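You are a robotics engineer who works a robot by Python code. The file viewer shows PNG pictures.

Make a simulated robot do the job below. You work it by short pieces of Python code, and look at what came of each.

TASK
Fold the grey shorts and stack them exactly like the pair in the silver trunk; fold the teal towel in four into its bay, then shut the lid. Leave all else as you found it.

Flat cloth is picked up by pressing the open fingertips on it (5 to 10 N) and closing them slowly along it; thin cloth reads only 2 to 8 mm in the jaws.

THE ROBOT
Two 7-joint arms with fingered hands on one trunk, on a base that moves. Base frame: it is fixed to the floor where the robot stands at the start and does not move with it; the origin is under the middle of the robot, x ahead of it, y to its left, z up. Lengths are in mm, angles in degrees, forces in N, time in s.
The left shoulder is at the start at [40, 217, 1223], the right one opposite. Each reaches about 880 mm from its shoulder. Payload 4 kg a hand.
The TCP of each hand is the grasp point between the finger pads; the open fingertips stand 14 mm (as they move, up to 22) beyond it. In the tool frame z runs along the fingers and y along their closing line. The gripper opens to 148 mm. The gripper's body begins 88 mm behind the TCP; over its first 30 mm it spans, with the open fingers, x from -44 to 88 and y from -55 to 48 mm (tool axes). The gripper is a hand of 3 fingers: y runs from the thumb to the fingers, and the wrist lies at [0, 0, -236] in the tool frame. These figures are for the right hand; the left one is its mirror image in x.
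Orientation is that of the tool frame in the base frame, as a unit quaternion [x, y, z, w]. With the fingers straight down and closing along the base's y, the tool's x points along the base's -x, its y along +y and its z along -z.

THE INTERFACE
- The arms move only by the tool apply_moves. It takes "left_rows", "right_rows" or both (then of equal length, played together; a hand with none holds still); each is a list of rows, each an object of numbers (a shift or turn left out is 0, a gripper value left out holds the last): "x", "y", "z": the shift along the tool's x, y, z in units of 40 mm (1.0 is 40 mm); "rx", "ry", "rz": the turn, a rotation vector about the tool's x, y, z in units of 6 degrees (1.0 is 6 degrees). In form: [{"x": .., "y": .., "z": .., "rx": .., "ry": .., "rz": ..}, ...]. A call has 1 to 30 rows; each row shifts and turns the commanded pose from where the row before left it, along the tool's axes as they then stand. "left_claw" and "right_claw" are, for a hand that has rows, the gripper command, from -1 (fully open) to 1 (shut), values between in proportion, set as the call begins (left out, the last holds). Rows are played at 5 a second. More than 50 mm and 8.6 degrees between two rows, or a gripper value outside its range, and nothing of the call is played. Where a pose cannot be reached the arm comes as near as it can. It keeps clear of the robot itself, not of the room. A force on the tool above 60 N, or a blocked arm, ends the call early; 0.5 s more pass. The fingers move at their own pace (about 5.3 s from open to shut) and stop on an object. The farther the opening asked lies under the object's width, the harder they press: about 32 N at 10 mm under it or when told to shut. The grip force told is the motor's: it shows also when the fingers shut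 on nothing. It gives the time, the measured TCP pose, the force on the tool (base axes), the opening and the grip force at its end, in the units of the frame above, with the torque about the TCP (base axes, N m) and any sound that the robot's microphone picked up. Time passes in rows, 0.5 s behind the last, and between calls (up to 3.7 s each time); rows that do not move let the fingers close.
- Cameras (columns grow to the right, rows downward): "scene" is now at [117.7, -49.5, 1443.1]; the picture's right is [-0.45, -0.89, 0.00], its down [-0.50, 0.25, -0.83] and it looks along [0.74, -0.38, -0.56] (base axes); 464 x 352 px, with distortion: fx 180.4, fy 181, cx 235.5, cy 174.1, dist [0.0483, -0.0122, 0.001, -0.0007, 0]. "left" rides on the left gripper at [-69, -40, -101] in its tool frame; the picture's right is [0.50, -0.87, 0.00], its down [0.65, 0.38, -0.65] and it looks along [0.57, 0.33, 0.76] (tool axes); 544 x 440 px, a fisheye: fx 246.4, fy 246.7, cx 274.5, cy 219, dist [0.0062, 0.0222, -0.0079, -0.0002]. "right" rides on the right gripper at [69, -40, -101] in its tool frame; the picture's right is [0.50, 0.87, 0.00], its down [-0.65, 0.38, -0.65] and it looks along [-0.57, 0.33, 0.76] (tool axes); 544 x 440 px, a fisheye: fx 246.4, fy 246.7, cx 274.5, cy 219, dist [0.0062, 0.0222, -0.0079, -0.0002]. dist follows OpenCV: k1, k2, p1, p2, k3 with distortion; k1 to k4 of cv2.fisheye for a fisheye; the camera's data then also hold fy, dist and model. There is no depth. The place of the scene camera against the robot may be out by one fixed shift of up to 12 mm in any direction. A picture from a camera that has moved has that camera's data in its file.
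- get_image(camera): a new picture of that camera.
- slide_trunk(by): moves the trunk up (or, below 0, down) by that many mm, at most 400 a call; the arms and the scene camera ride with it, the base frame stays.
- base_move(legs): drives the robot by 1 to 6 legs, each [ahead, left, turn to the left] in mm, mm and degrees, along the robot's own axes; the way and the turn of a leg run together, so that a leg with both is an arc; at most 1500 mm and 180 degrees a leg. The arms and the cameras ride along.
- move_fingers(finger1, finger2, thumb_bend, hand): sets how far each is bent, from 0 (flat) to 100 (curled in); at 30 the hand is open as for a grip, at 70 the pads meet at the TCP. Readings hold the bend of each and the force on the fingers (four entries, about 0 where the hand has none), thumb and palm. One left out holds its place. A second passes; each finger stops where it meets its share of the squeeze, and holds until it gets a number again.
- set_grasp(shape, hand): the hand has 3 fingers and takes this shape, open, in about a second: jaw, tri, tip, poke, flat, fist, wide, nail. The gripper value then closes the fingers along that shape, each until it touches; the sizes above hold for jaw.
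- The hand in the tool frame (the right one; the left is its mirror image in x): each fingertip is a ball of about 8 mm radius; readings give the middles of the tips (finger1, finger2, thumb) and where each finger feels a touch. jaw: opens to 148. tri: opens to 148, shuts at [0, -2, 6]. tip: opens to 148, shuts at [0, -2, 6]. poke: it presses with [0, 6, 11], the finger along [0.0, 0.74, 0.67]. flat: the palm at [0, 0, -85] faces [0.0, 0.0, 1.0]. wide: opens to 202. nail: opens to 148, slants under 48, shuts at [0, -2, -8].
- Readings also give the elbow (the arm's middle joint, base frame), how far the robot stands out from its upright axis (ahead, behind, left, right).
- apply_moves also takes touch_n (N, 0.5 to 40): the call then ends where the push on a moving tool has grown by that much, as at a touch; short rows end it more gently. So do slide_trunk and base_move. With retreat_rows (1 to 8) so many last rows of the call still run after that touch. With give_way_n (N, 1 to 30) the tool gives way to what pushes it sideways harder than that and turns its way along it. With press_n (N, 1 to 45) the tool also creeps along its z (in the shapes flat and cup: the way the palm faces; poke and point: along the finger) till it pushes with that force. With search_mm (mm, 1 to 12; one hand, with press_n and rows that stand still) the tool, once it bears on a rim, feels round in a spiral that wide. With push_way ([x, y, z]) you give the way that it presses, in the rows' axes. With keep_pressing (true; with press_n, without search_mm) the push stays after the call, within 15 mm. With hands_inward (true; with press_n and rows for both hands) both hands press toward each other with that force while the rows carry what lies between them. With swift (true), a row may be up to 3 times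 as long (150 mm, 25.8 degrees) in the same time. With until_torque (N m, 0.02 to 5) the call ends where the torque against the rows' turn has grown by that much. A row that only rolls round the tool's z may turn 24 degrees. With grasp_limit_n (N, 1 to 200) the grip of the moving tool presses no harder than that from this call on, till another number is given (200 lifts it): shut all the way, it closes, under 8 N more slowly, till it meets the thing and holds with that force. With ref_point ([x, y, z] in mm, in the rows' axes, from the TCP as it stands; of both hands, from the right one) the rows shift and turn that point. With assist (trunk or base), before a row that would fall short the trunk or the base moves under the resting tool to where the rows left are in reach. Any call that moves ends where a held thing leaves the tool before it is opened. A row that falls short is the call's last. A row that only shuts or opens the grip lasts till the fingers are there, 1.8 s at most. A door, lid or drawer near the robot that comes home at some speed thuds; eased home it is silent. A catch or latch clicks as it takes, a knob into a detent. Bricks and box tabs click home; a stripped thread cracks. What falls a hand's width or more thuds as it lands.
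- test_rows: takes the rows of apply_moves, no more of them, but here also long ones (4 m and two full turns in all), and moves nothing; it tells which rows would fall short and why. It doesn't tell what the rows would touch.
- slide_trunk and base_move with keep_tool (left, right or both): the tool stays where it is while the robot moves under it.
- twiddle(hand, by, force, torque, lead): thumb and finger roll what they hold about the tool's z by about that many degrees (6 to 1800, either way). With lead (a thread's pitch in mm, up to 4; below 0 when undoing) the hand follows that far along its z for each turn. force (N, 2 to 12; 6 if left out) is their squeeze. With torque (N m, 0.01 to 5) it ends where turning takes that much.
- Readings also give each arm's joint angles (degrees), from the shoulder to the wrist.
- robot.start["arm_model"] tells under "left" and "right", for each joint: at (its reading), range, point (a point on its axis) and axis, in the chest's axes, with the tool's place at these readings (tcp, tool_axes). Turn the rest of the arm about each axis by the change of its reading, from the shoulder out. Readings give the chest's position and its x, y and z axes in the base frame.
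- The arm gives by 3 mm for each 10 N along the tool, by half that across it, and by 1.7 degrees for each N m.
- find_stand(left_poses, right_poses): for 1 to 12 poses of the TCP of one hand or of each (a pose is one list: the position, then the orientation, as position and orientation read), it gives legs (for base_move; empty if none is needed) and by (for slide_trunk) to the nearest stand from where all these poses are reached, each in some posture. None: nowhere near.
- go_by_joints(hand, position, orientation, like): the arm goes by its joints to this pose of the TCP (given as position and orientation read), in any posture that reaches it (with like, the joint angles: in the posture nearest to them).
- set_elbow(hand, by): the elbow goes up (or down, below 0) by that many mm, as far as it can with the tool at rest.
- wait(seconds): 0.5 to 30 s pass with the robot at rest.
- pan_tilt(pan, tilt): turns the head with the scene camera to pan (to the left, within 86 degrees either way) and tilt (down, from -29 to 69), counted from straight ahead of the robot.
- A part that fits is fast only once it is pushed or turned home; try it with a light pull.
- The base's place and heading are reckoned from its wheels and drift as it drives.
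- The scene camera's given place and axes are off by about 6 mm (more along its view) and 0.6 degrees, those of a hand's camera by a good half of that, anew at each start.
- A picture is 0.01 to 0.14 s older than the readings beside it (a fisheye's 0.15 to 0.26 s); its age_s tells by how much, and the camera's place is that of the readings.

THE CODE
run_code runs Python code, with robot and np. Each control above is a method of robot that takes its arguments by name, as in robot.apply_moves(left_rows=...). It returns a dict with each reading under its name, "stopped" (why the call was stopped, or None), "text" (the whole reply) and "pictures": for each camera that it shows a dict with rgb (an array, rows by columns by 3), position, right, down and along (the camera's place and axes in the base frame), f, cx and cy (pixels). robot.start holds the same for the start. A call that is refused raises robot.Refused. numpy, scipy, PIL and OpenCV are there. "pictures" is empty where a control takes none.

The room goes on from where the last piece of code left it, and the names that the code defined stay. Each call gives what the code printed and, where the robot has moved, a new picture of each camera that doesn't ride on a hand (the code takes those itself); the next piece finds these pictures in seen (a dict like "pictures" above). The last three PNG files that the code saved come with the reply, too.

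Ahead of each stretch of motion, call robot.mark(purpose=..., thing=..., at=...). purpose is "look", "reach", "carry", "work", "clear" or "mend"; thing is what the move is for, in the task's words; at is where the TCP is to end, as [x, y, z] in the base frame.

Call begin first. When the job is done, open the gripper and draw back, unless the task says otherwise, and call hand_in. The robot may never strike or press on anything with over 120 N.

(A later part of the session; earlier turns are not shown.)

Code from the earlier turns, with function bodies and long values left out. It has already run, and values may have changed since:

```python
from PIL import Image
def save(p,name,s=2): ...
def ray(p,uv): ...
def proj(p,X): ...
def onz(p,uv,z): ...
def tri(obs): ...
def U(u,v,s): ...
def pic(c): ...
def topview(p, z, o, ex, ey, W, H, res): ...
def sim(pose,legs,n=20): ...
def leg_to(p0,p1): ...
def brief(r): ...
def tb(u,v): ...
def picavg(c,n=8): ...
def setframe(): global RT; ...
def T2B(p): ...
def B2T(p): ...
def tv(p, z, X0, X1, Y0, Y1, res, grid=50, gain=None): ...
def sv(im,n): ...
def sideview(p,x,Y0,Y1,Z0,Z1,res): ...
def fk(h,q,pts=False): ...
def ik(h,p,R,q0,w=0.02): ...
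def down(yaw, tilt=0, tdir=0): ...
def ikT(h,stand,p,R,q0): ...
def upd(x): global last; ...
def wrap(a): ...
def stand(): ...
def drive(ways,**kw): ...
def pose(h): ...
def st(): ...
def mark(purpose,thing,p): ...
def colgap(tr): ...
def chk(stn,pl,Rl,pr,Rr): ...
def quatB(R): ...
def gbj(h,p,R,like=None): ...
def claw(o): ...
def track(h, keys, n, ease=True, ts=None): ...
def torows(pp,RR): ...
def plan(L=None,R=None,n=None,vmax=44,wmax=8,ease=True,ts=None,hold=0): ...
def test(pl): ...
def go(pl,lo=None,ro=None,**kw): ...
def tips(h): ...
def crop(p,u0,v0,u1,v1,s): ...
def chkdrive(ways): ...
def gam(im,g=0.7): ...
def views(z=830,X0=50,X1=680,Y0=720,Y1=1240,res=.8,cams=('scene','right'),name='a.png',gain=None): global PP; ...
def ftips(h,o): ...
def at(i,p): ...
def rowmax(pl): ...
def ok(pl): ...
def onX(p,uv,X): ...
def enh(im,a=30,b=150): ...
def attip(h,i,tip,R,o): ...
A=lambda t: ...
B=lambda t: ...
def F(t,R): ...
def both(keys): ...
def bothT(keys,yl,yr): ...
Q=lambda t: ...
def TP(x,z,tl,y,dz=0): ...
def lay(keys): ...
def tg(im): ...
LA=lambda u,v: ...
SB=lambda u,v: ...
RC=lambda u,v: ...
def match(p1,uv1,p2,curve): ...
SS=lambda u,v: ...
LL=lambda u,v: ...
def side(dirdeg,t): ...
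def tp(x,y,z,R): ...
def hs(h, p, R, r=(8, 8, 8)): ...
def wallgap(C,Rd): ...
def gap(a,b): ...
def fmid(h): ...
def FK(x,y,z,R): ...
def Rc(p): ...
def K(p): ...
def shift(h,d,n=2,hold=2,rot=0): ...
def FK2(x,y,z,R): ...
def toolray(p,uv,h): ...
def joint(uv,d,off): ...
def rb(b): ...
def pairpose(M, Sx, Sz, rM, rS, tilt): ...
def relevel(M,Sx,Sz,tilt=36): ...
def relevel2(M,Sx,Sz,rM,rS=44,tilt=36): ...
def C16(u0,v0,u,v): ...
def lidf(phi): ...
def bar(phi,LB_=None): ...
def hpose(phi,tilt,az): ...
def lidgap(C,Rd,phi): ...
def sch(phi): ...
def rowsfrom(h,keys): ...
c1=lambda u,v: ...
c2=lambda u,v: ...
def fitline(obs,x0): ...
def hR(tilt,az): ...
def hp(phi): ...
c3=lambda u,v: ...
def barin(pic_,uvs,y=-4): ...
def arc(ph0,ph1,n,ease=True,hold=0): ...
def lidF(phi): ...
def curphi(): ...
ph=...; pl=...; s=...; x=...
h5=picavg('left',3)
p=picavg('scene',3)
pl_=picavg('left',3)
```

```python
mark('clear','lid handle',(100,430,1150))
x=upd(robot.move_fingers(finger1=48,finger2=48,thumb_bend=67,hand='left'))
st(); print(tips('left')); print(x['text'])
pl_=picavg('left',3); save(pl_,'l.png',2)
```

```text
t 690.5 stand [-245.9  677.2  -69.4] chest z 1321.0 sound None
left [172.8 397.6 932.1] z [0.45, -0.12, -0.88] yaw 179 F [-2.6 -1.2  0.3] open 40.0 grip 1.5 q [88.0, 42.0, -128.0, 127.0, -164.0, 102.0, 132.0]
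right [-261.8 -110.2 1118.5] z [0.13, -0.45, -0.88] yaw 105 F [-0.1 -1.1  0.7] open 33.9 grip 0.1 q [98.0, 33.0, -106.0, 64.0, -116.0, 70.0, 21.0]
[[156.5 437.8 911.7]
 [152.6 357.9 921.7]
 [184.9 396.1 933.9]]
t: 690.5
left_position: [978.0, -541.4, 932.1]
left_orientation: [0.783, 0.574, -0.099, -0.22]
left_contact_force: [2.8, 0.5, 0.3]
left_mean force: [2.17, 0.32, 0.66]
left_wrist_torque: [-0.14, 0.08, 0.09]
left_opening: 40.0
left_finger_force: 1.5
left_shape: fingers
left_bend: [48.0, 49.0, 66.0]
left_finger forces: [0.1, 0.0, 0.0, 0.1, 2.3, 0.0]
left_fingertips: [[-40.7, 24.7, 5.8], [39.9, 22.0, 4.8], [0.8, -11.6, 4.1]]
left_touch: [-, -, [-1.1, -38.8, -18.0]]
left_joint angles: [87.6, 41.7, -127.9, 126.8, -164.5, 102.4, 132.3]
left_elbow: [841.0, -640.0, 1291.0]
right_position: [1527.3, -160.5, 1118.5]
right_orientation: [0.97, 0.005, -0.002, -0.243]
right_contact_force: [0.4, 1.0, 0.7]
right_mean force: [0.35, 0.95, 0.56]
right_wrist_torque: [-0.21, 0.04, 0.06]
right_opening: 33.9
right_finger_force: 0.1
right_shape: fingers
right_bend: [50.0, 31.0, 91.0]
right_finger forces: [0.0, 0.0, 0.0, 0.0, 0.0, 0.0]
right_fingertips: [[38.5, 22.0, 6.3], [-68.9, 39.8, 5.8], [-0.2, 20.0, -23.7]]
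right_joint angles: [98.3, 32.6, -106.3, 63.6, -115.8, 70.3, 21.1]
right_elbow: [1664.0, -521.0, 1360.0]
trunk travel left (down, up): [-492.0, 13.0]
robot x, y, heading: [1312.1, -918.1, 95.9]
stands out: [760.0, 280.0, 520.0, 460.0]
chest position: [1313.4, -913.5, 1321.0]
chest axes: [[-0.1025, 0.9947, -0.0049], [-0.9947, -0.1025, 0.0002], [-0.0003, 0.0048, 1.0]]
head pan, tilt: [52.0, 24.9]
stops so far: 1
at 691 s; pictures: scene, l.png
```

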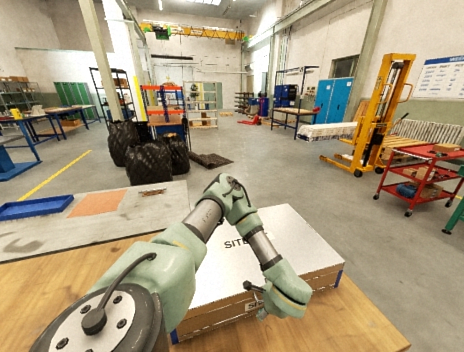

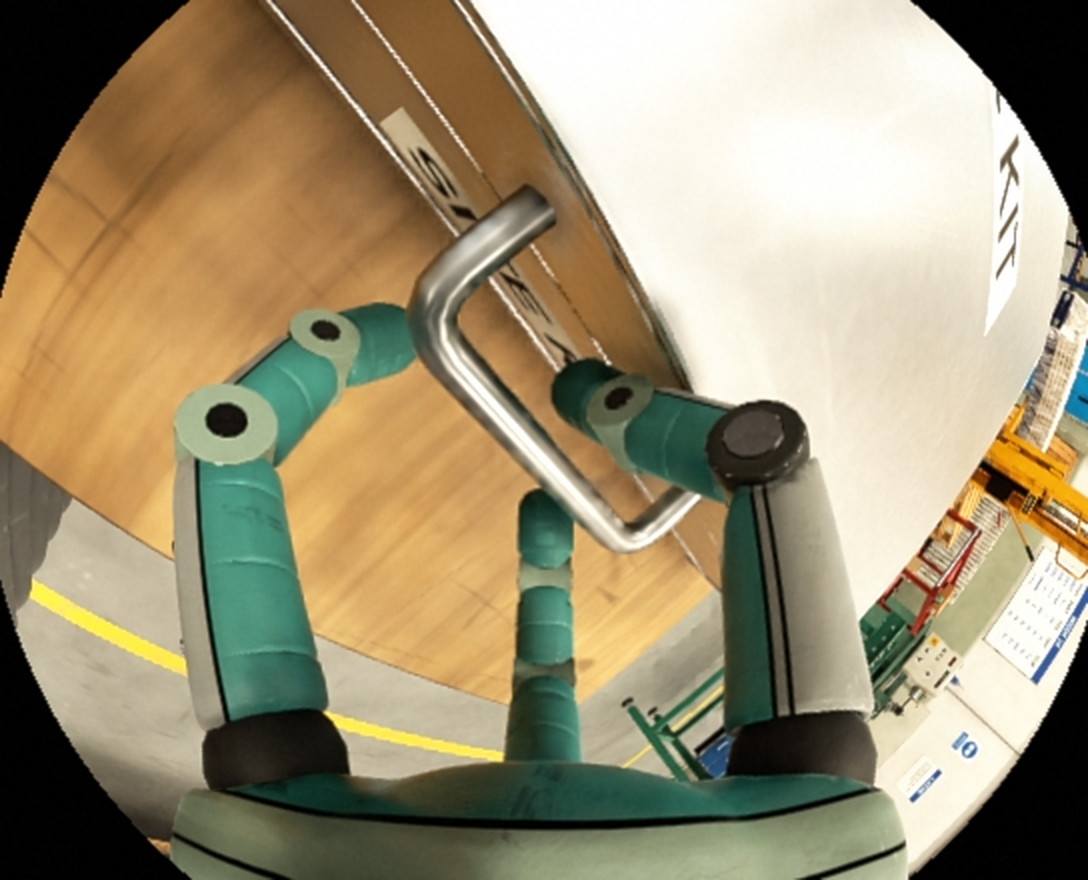

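```python
rows=[dict(y=-1.5/40,z=-5/40),dict(y=-3/40,z=-6/40),dict(y=-1.5/40,z=-9/40),dict(z=-12/40),dict(y=1/40,z=-14/40)]
pl=dict(left_rows=rows)
if ok(pl):
    x=go(pl,touch_n=7)
st(); print(tips('left')); print(x['left_finger forces'],x['left_touch'])
pl_=picavg('left',3); save(pl_,'l.png',2)
```

```text
rows {'left_rows': 5} {'left_rows': (np.float64(14.0), np.float64(0.0))} 
t 693.9 stand [-245.9  677.2  -69.4] chest z 1321.0 sound None
left [158.4 402.9 973.7] z [0.45, -0.12, -0.88] yaw 179 F [ 0.  -0.9 -0.2] open 41.2 grip 0.0 q [93.0, 42.0, -126.0, 133.0, -162.0, 108.0, 132.0]
right [-261.7 -110.3 1118.7] z [0.13, -0.45, -0.88] yaw 105 F [ 0.1 -0.8  0.8] open 32.8 grip 0.1 q [98.0, 33.0, -106.0, 64.0, -116.0, 70.0, 21.0]
[[143.4 444.4 953. ]
 [137.1 360.7 961.6]
 [173.  401.7 974.6]]
Traceback (most recent call last):
  File "code240", line 5, in <module>
    st(); print(tips('left')); print(x['left_finger forces'],x['left_touch'])
                                                             ~^^^^^^^^^^^^^^
KeyError: 'left_touch'
at 694 s; pictures: scene
```

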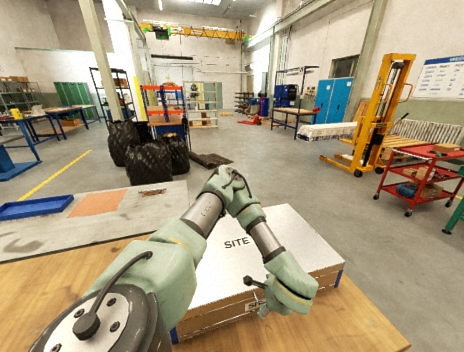

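```python
pl_=picavg('left',3); save(pl_,'l.png',2)
p0,R0=pose('left')
for tgt,Rt in (((60,400,1120),R0),((40,380,1110),down(179,15,-30)),((30,350,1100),down(165,15,-40)),((60,380,1110),down(170,10,-40))):
    pl=plan(L=[(p0+np.array([-25,3,55]),R0),(np.array(tgt,float),Rt)],n=9,hold=4)
    t=robot.test_rows(**pl); print(tgt,rowmax(pl),t['text'][:400])
```

```text
(60, 400, 1120) {'left_rows': (np.float64(24.8), np.float64(0.0))} every row is in reach
left fingertips at the last pose, as now bent (base frame): [[1091.0, -617.0, 1099.0], [1118.0, -538.0, 1108.0], [1073.0, -569.0, 1121.0]]
(40, 380, 1110) {'left_rows': (np.float64(25.7), np.float64(3.0))} every row is in reach
left fingertips at the last pose, as now bent (base frame): [[1120.0, -604.0, 1093.0], [1144.0, -524.0, 1104.0], [1097.0, -554.0, 1107.0]]
(30, 350, 1100) {'left_rows': (np.float64(27.5), np.float64(3.8))} every row is in reach
left fingertips at the last pose, as now bent (base frame): [[1126.0, -578.0, 1084.0], [1169.0, -506.0, 1093.0], [1116.0, -525.0, 1097.0]]
(60, 380, 1110) {'left_rows': (np.float64(23.8), np.float64(4.4))} every row is in reach
left fingertips at the last pose, as now bent (base frame): [[1095.0, -600.0, 1097.0], [1130.0, -525.0, 1104.0], [1079.0, -547.0, 1106.0]]
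at 694 s; pictures: scene, l.png
```

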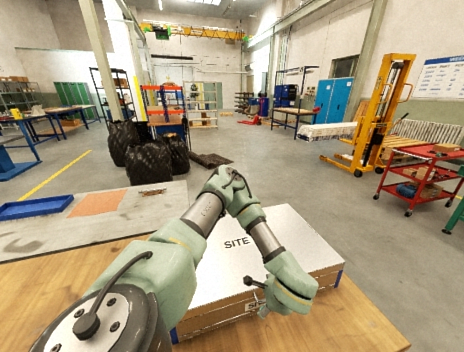

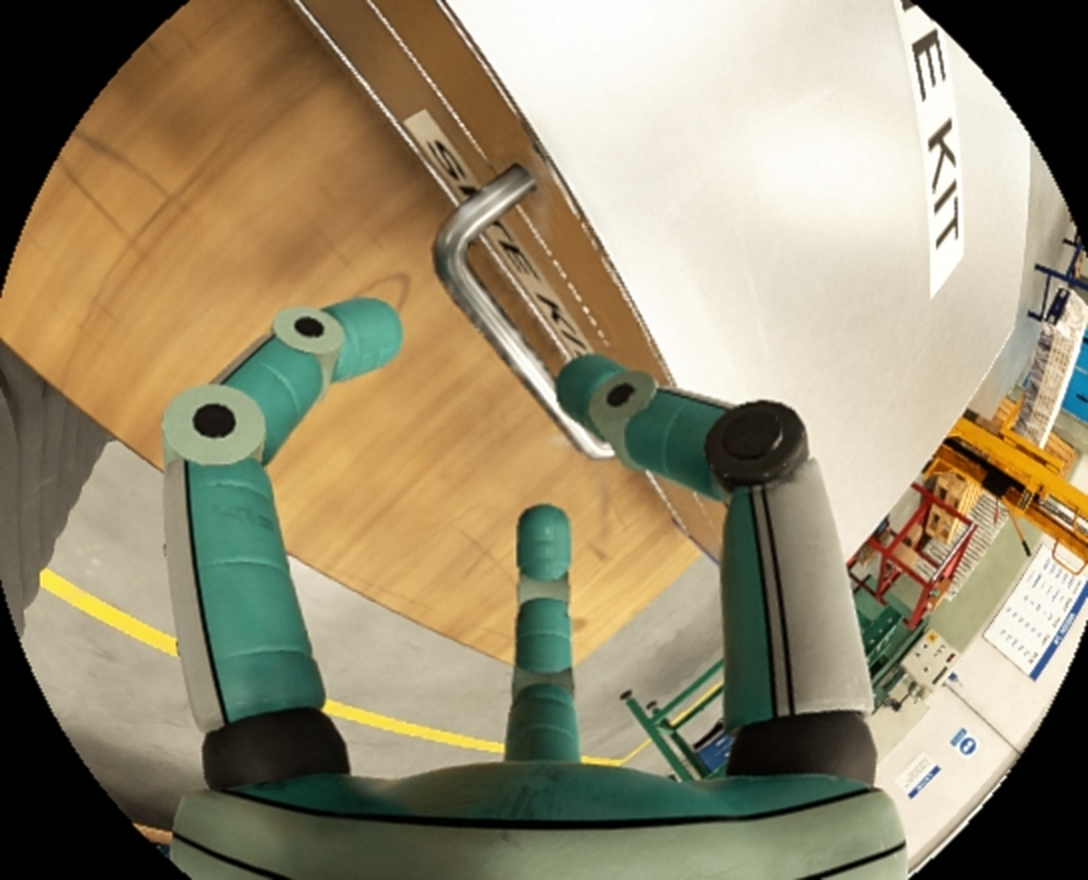

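```python
p0,R0=pose('left')
tgt=np.array([30,330,1100.])
mark('clear','lid handle',tgt)
pl=plan(L=[(p0+np.array([-25,3,55]),R0),(tgt,down(165,15,-40))],n=10,hold=4)
pl['right_rows']=[{} for _ in pl['left_rows']]
if ok(pl):
    x=go(pl,lo=120,ro=120,grasp_limit_n=200)
st()
p=picavg('scene',6); save(p,'s.png',3)
pl_=picavg('left',4); save(pl_,'l.png',2)
```

```text
rows {'left_rows': 14, 'right_rows': 14} {'left_rows': (np.float64(26.3), np.float64(3.4)), 'right_rows': (np.float64(0.0), np.float64(0.0))} 
t 696.9 stand [-245.9  677.2  -69.4] chest z 1321.5 sound None
left [  30.1  330.7 1100.4] z [0.2, -0.17, -0.97] yaw 166 F [ 0.2 -0.1 -0.5] open 118.3 grip 0.1 q [103.0, 31.0, -104.0, 129.0, -131.0, 104.0, 119.0]
right [-262.3 -110.4 1118.8] z [0.13, -0.45, -0.88] yaw 105 F [-0.4 -1.1  0.6] open 118.6 grip 0.0 q [98.0, 33.0, -106.0, 64.0, -116.0, 70.0, 21.0]
at 697 s; pictures: scene, s.png, l.png
```

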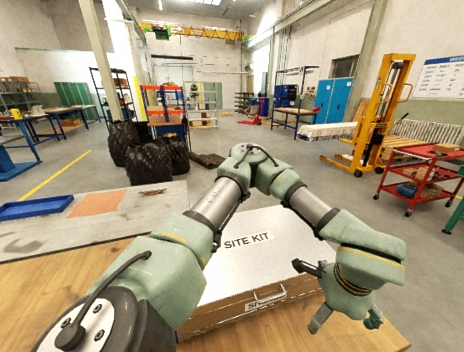

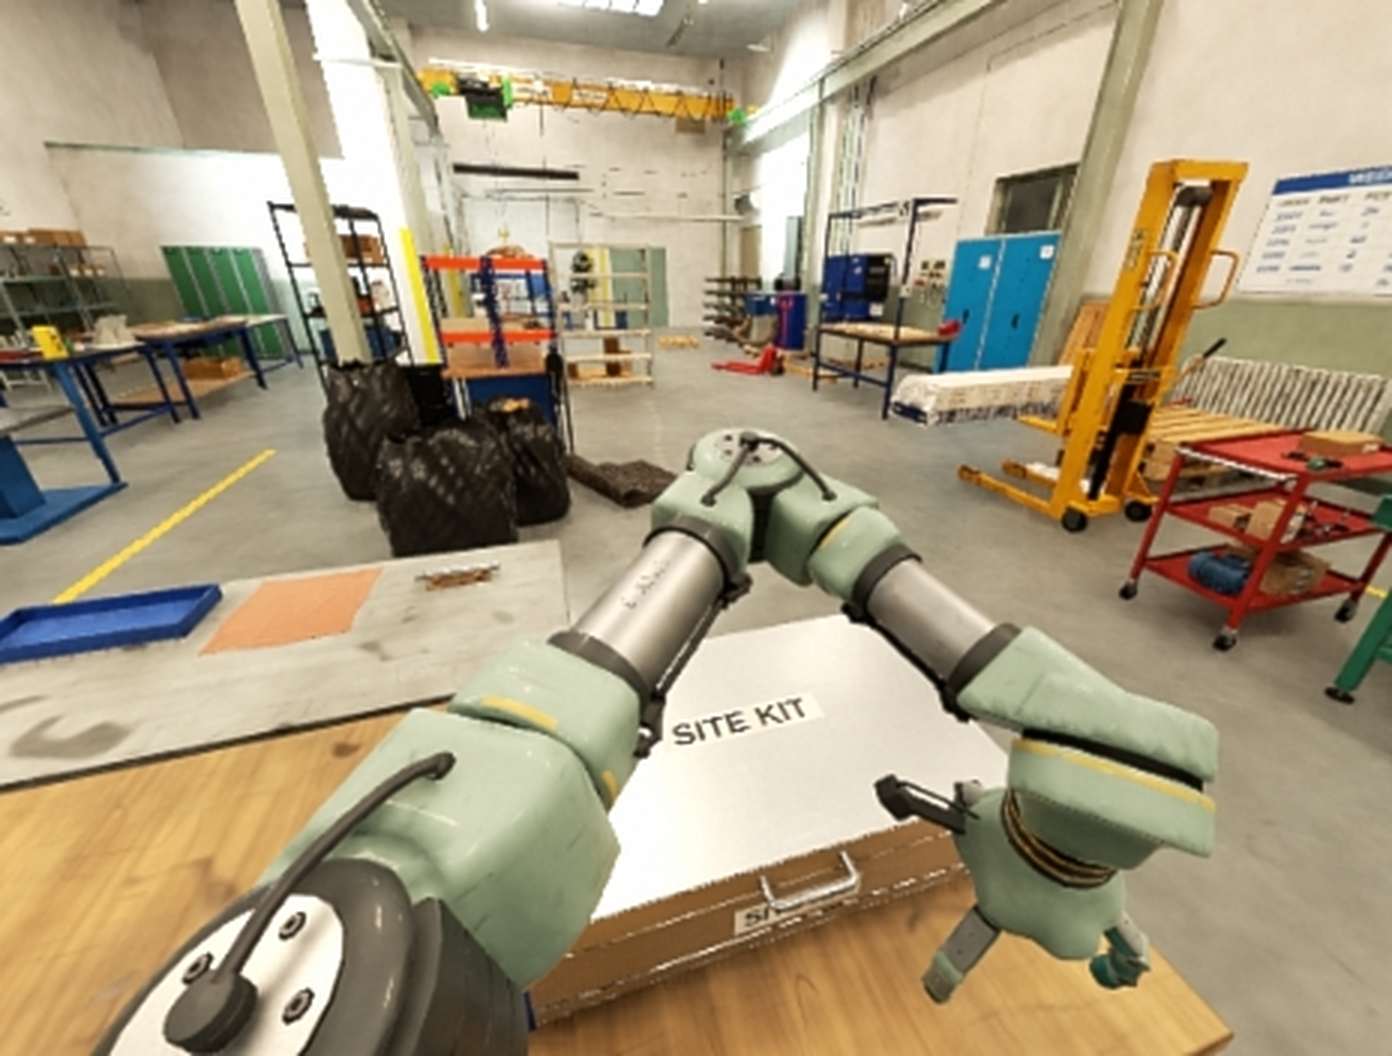

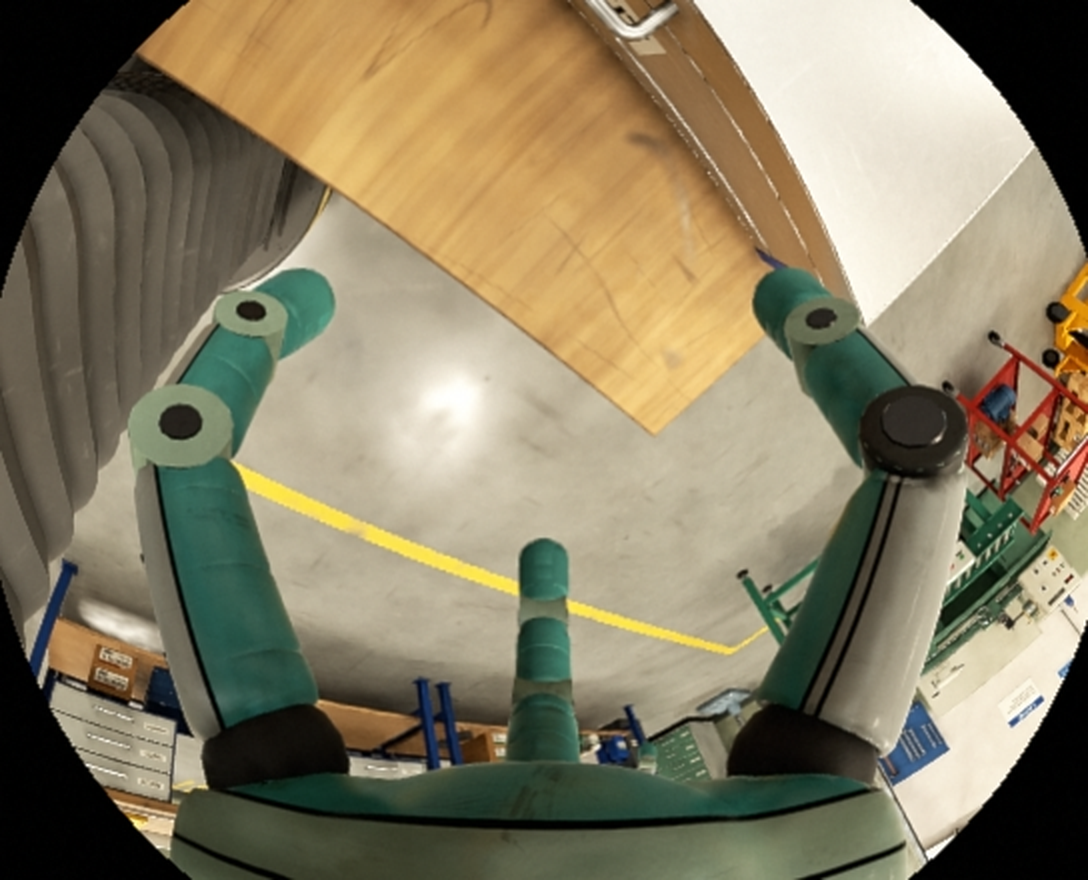

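```python
p=picavg('scene',12)
im=Image.fromarray(p['rgb']).crop((165,255,335,350)).resize((170*8,95*8),Image.LANCZOS); im.save('z1.png')
q=picavg('left',12)
im=Image.fromarray(q['rgb']).crop((270,0,460,175)).resize((190*6,175*6),Image.LANCZOS); im.save('z2.png')
```

```text
at 697 s; pictures: z1.png, z2.png
```

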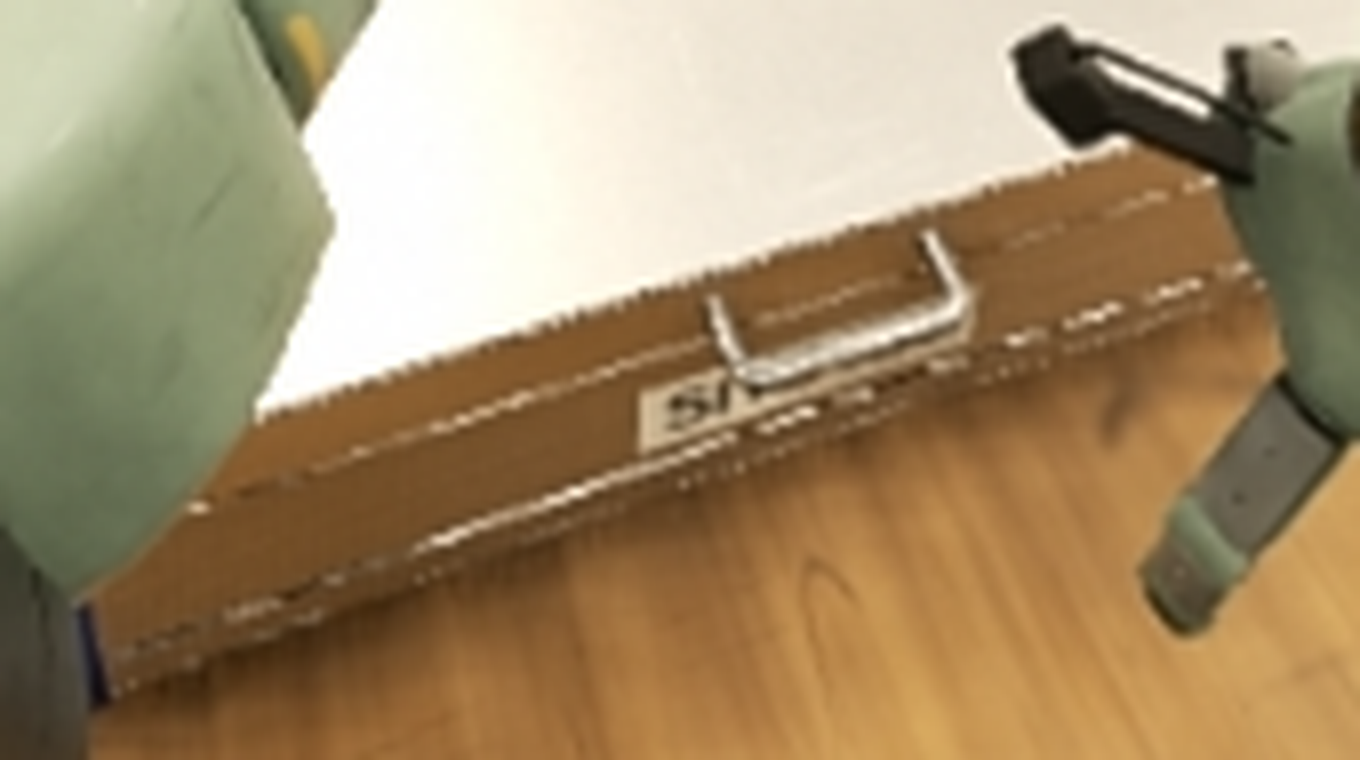

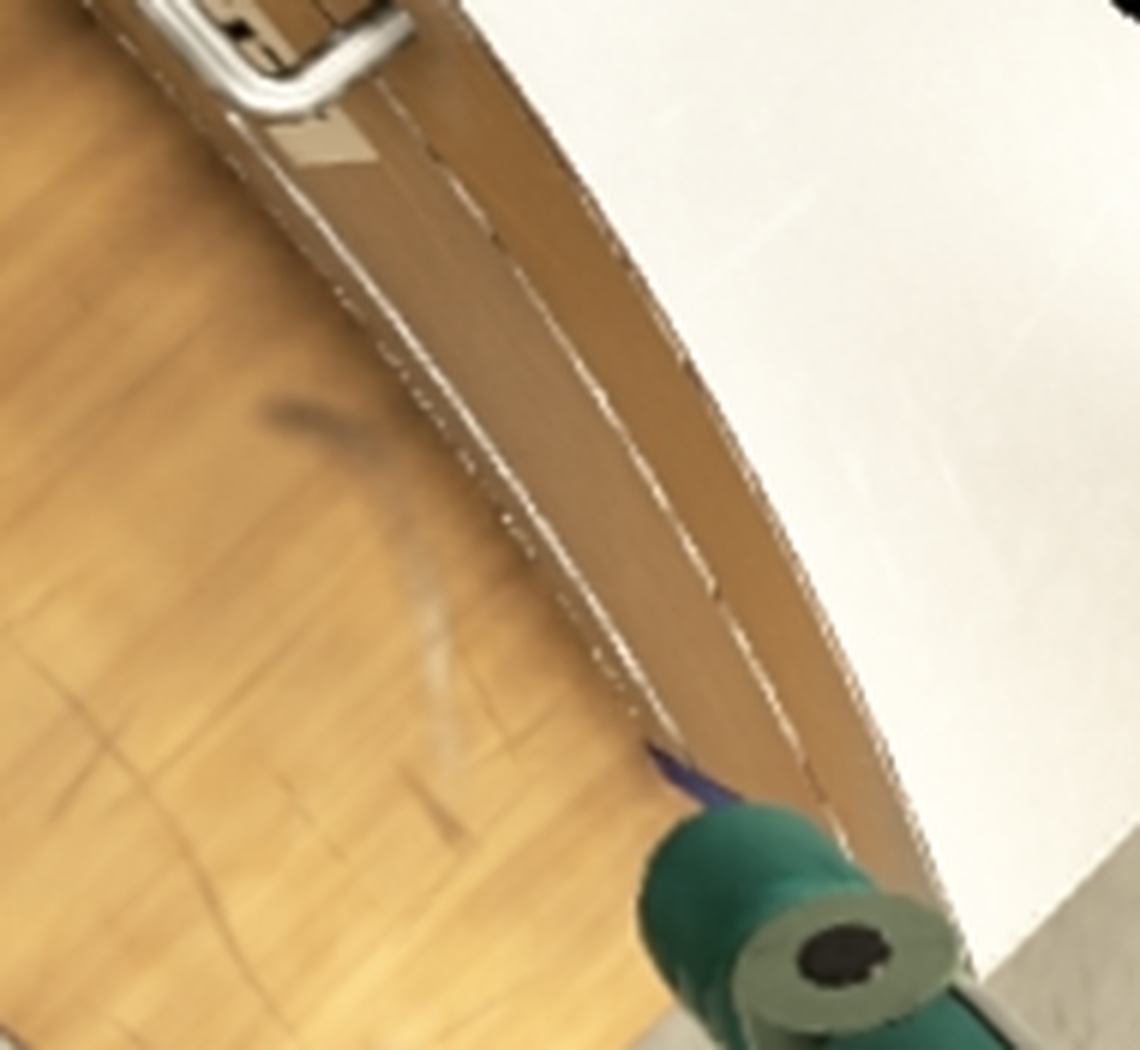

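Request:
hand_in()

```text
Handed in.
```

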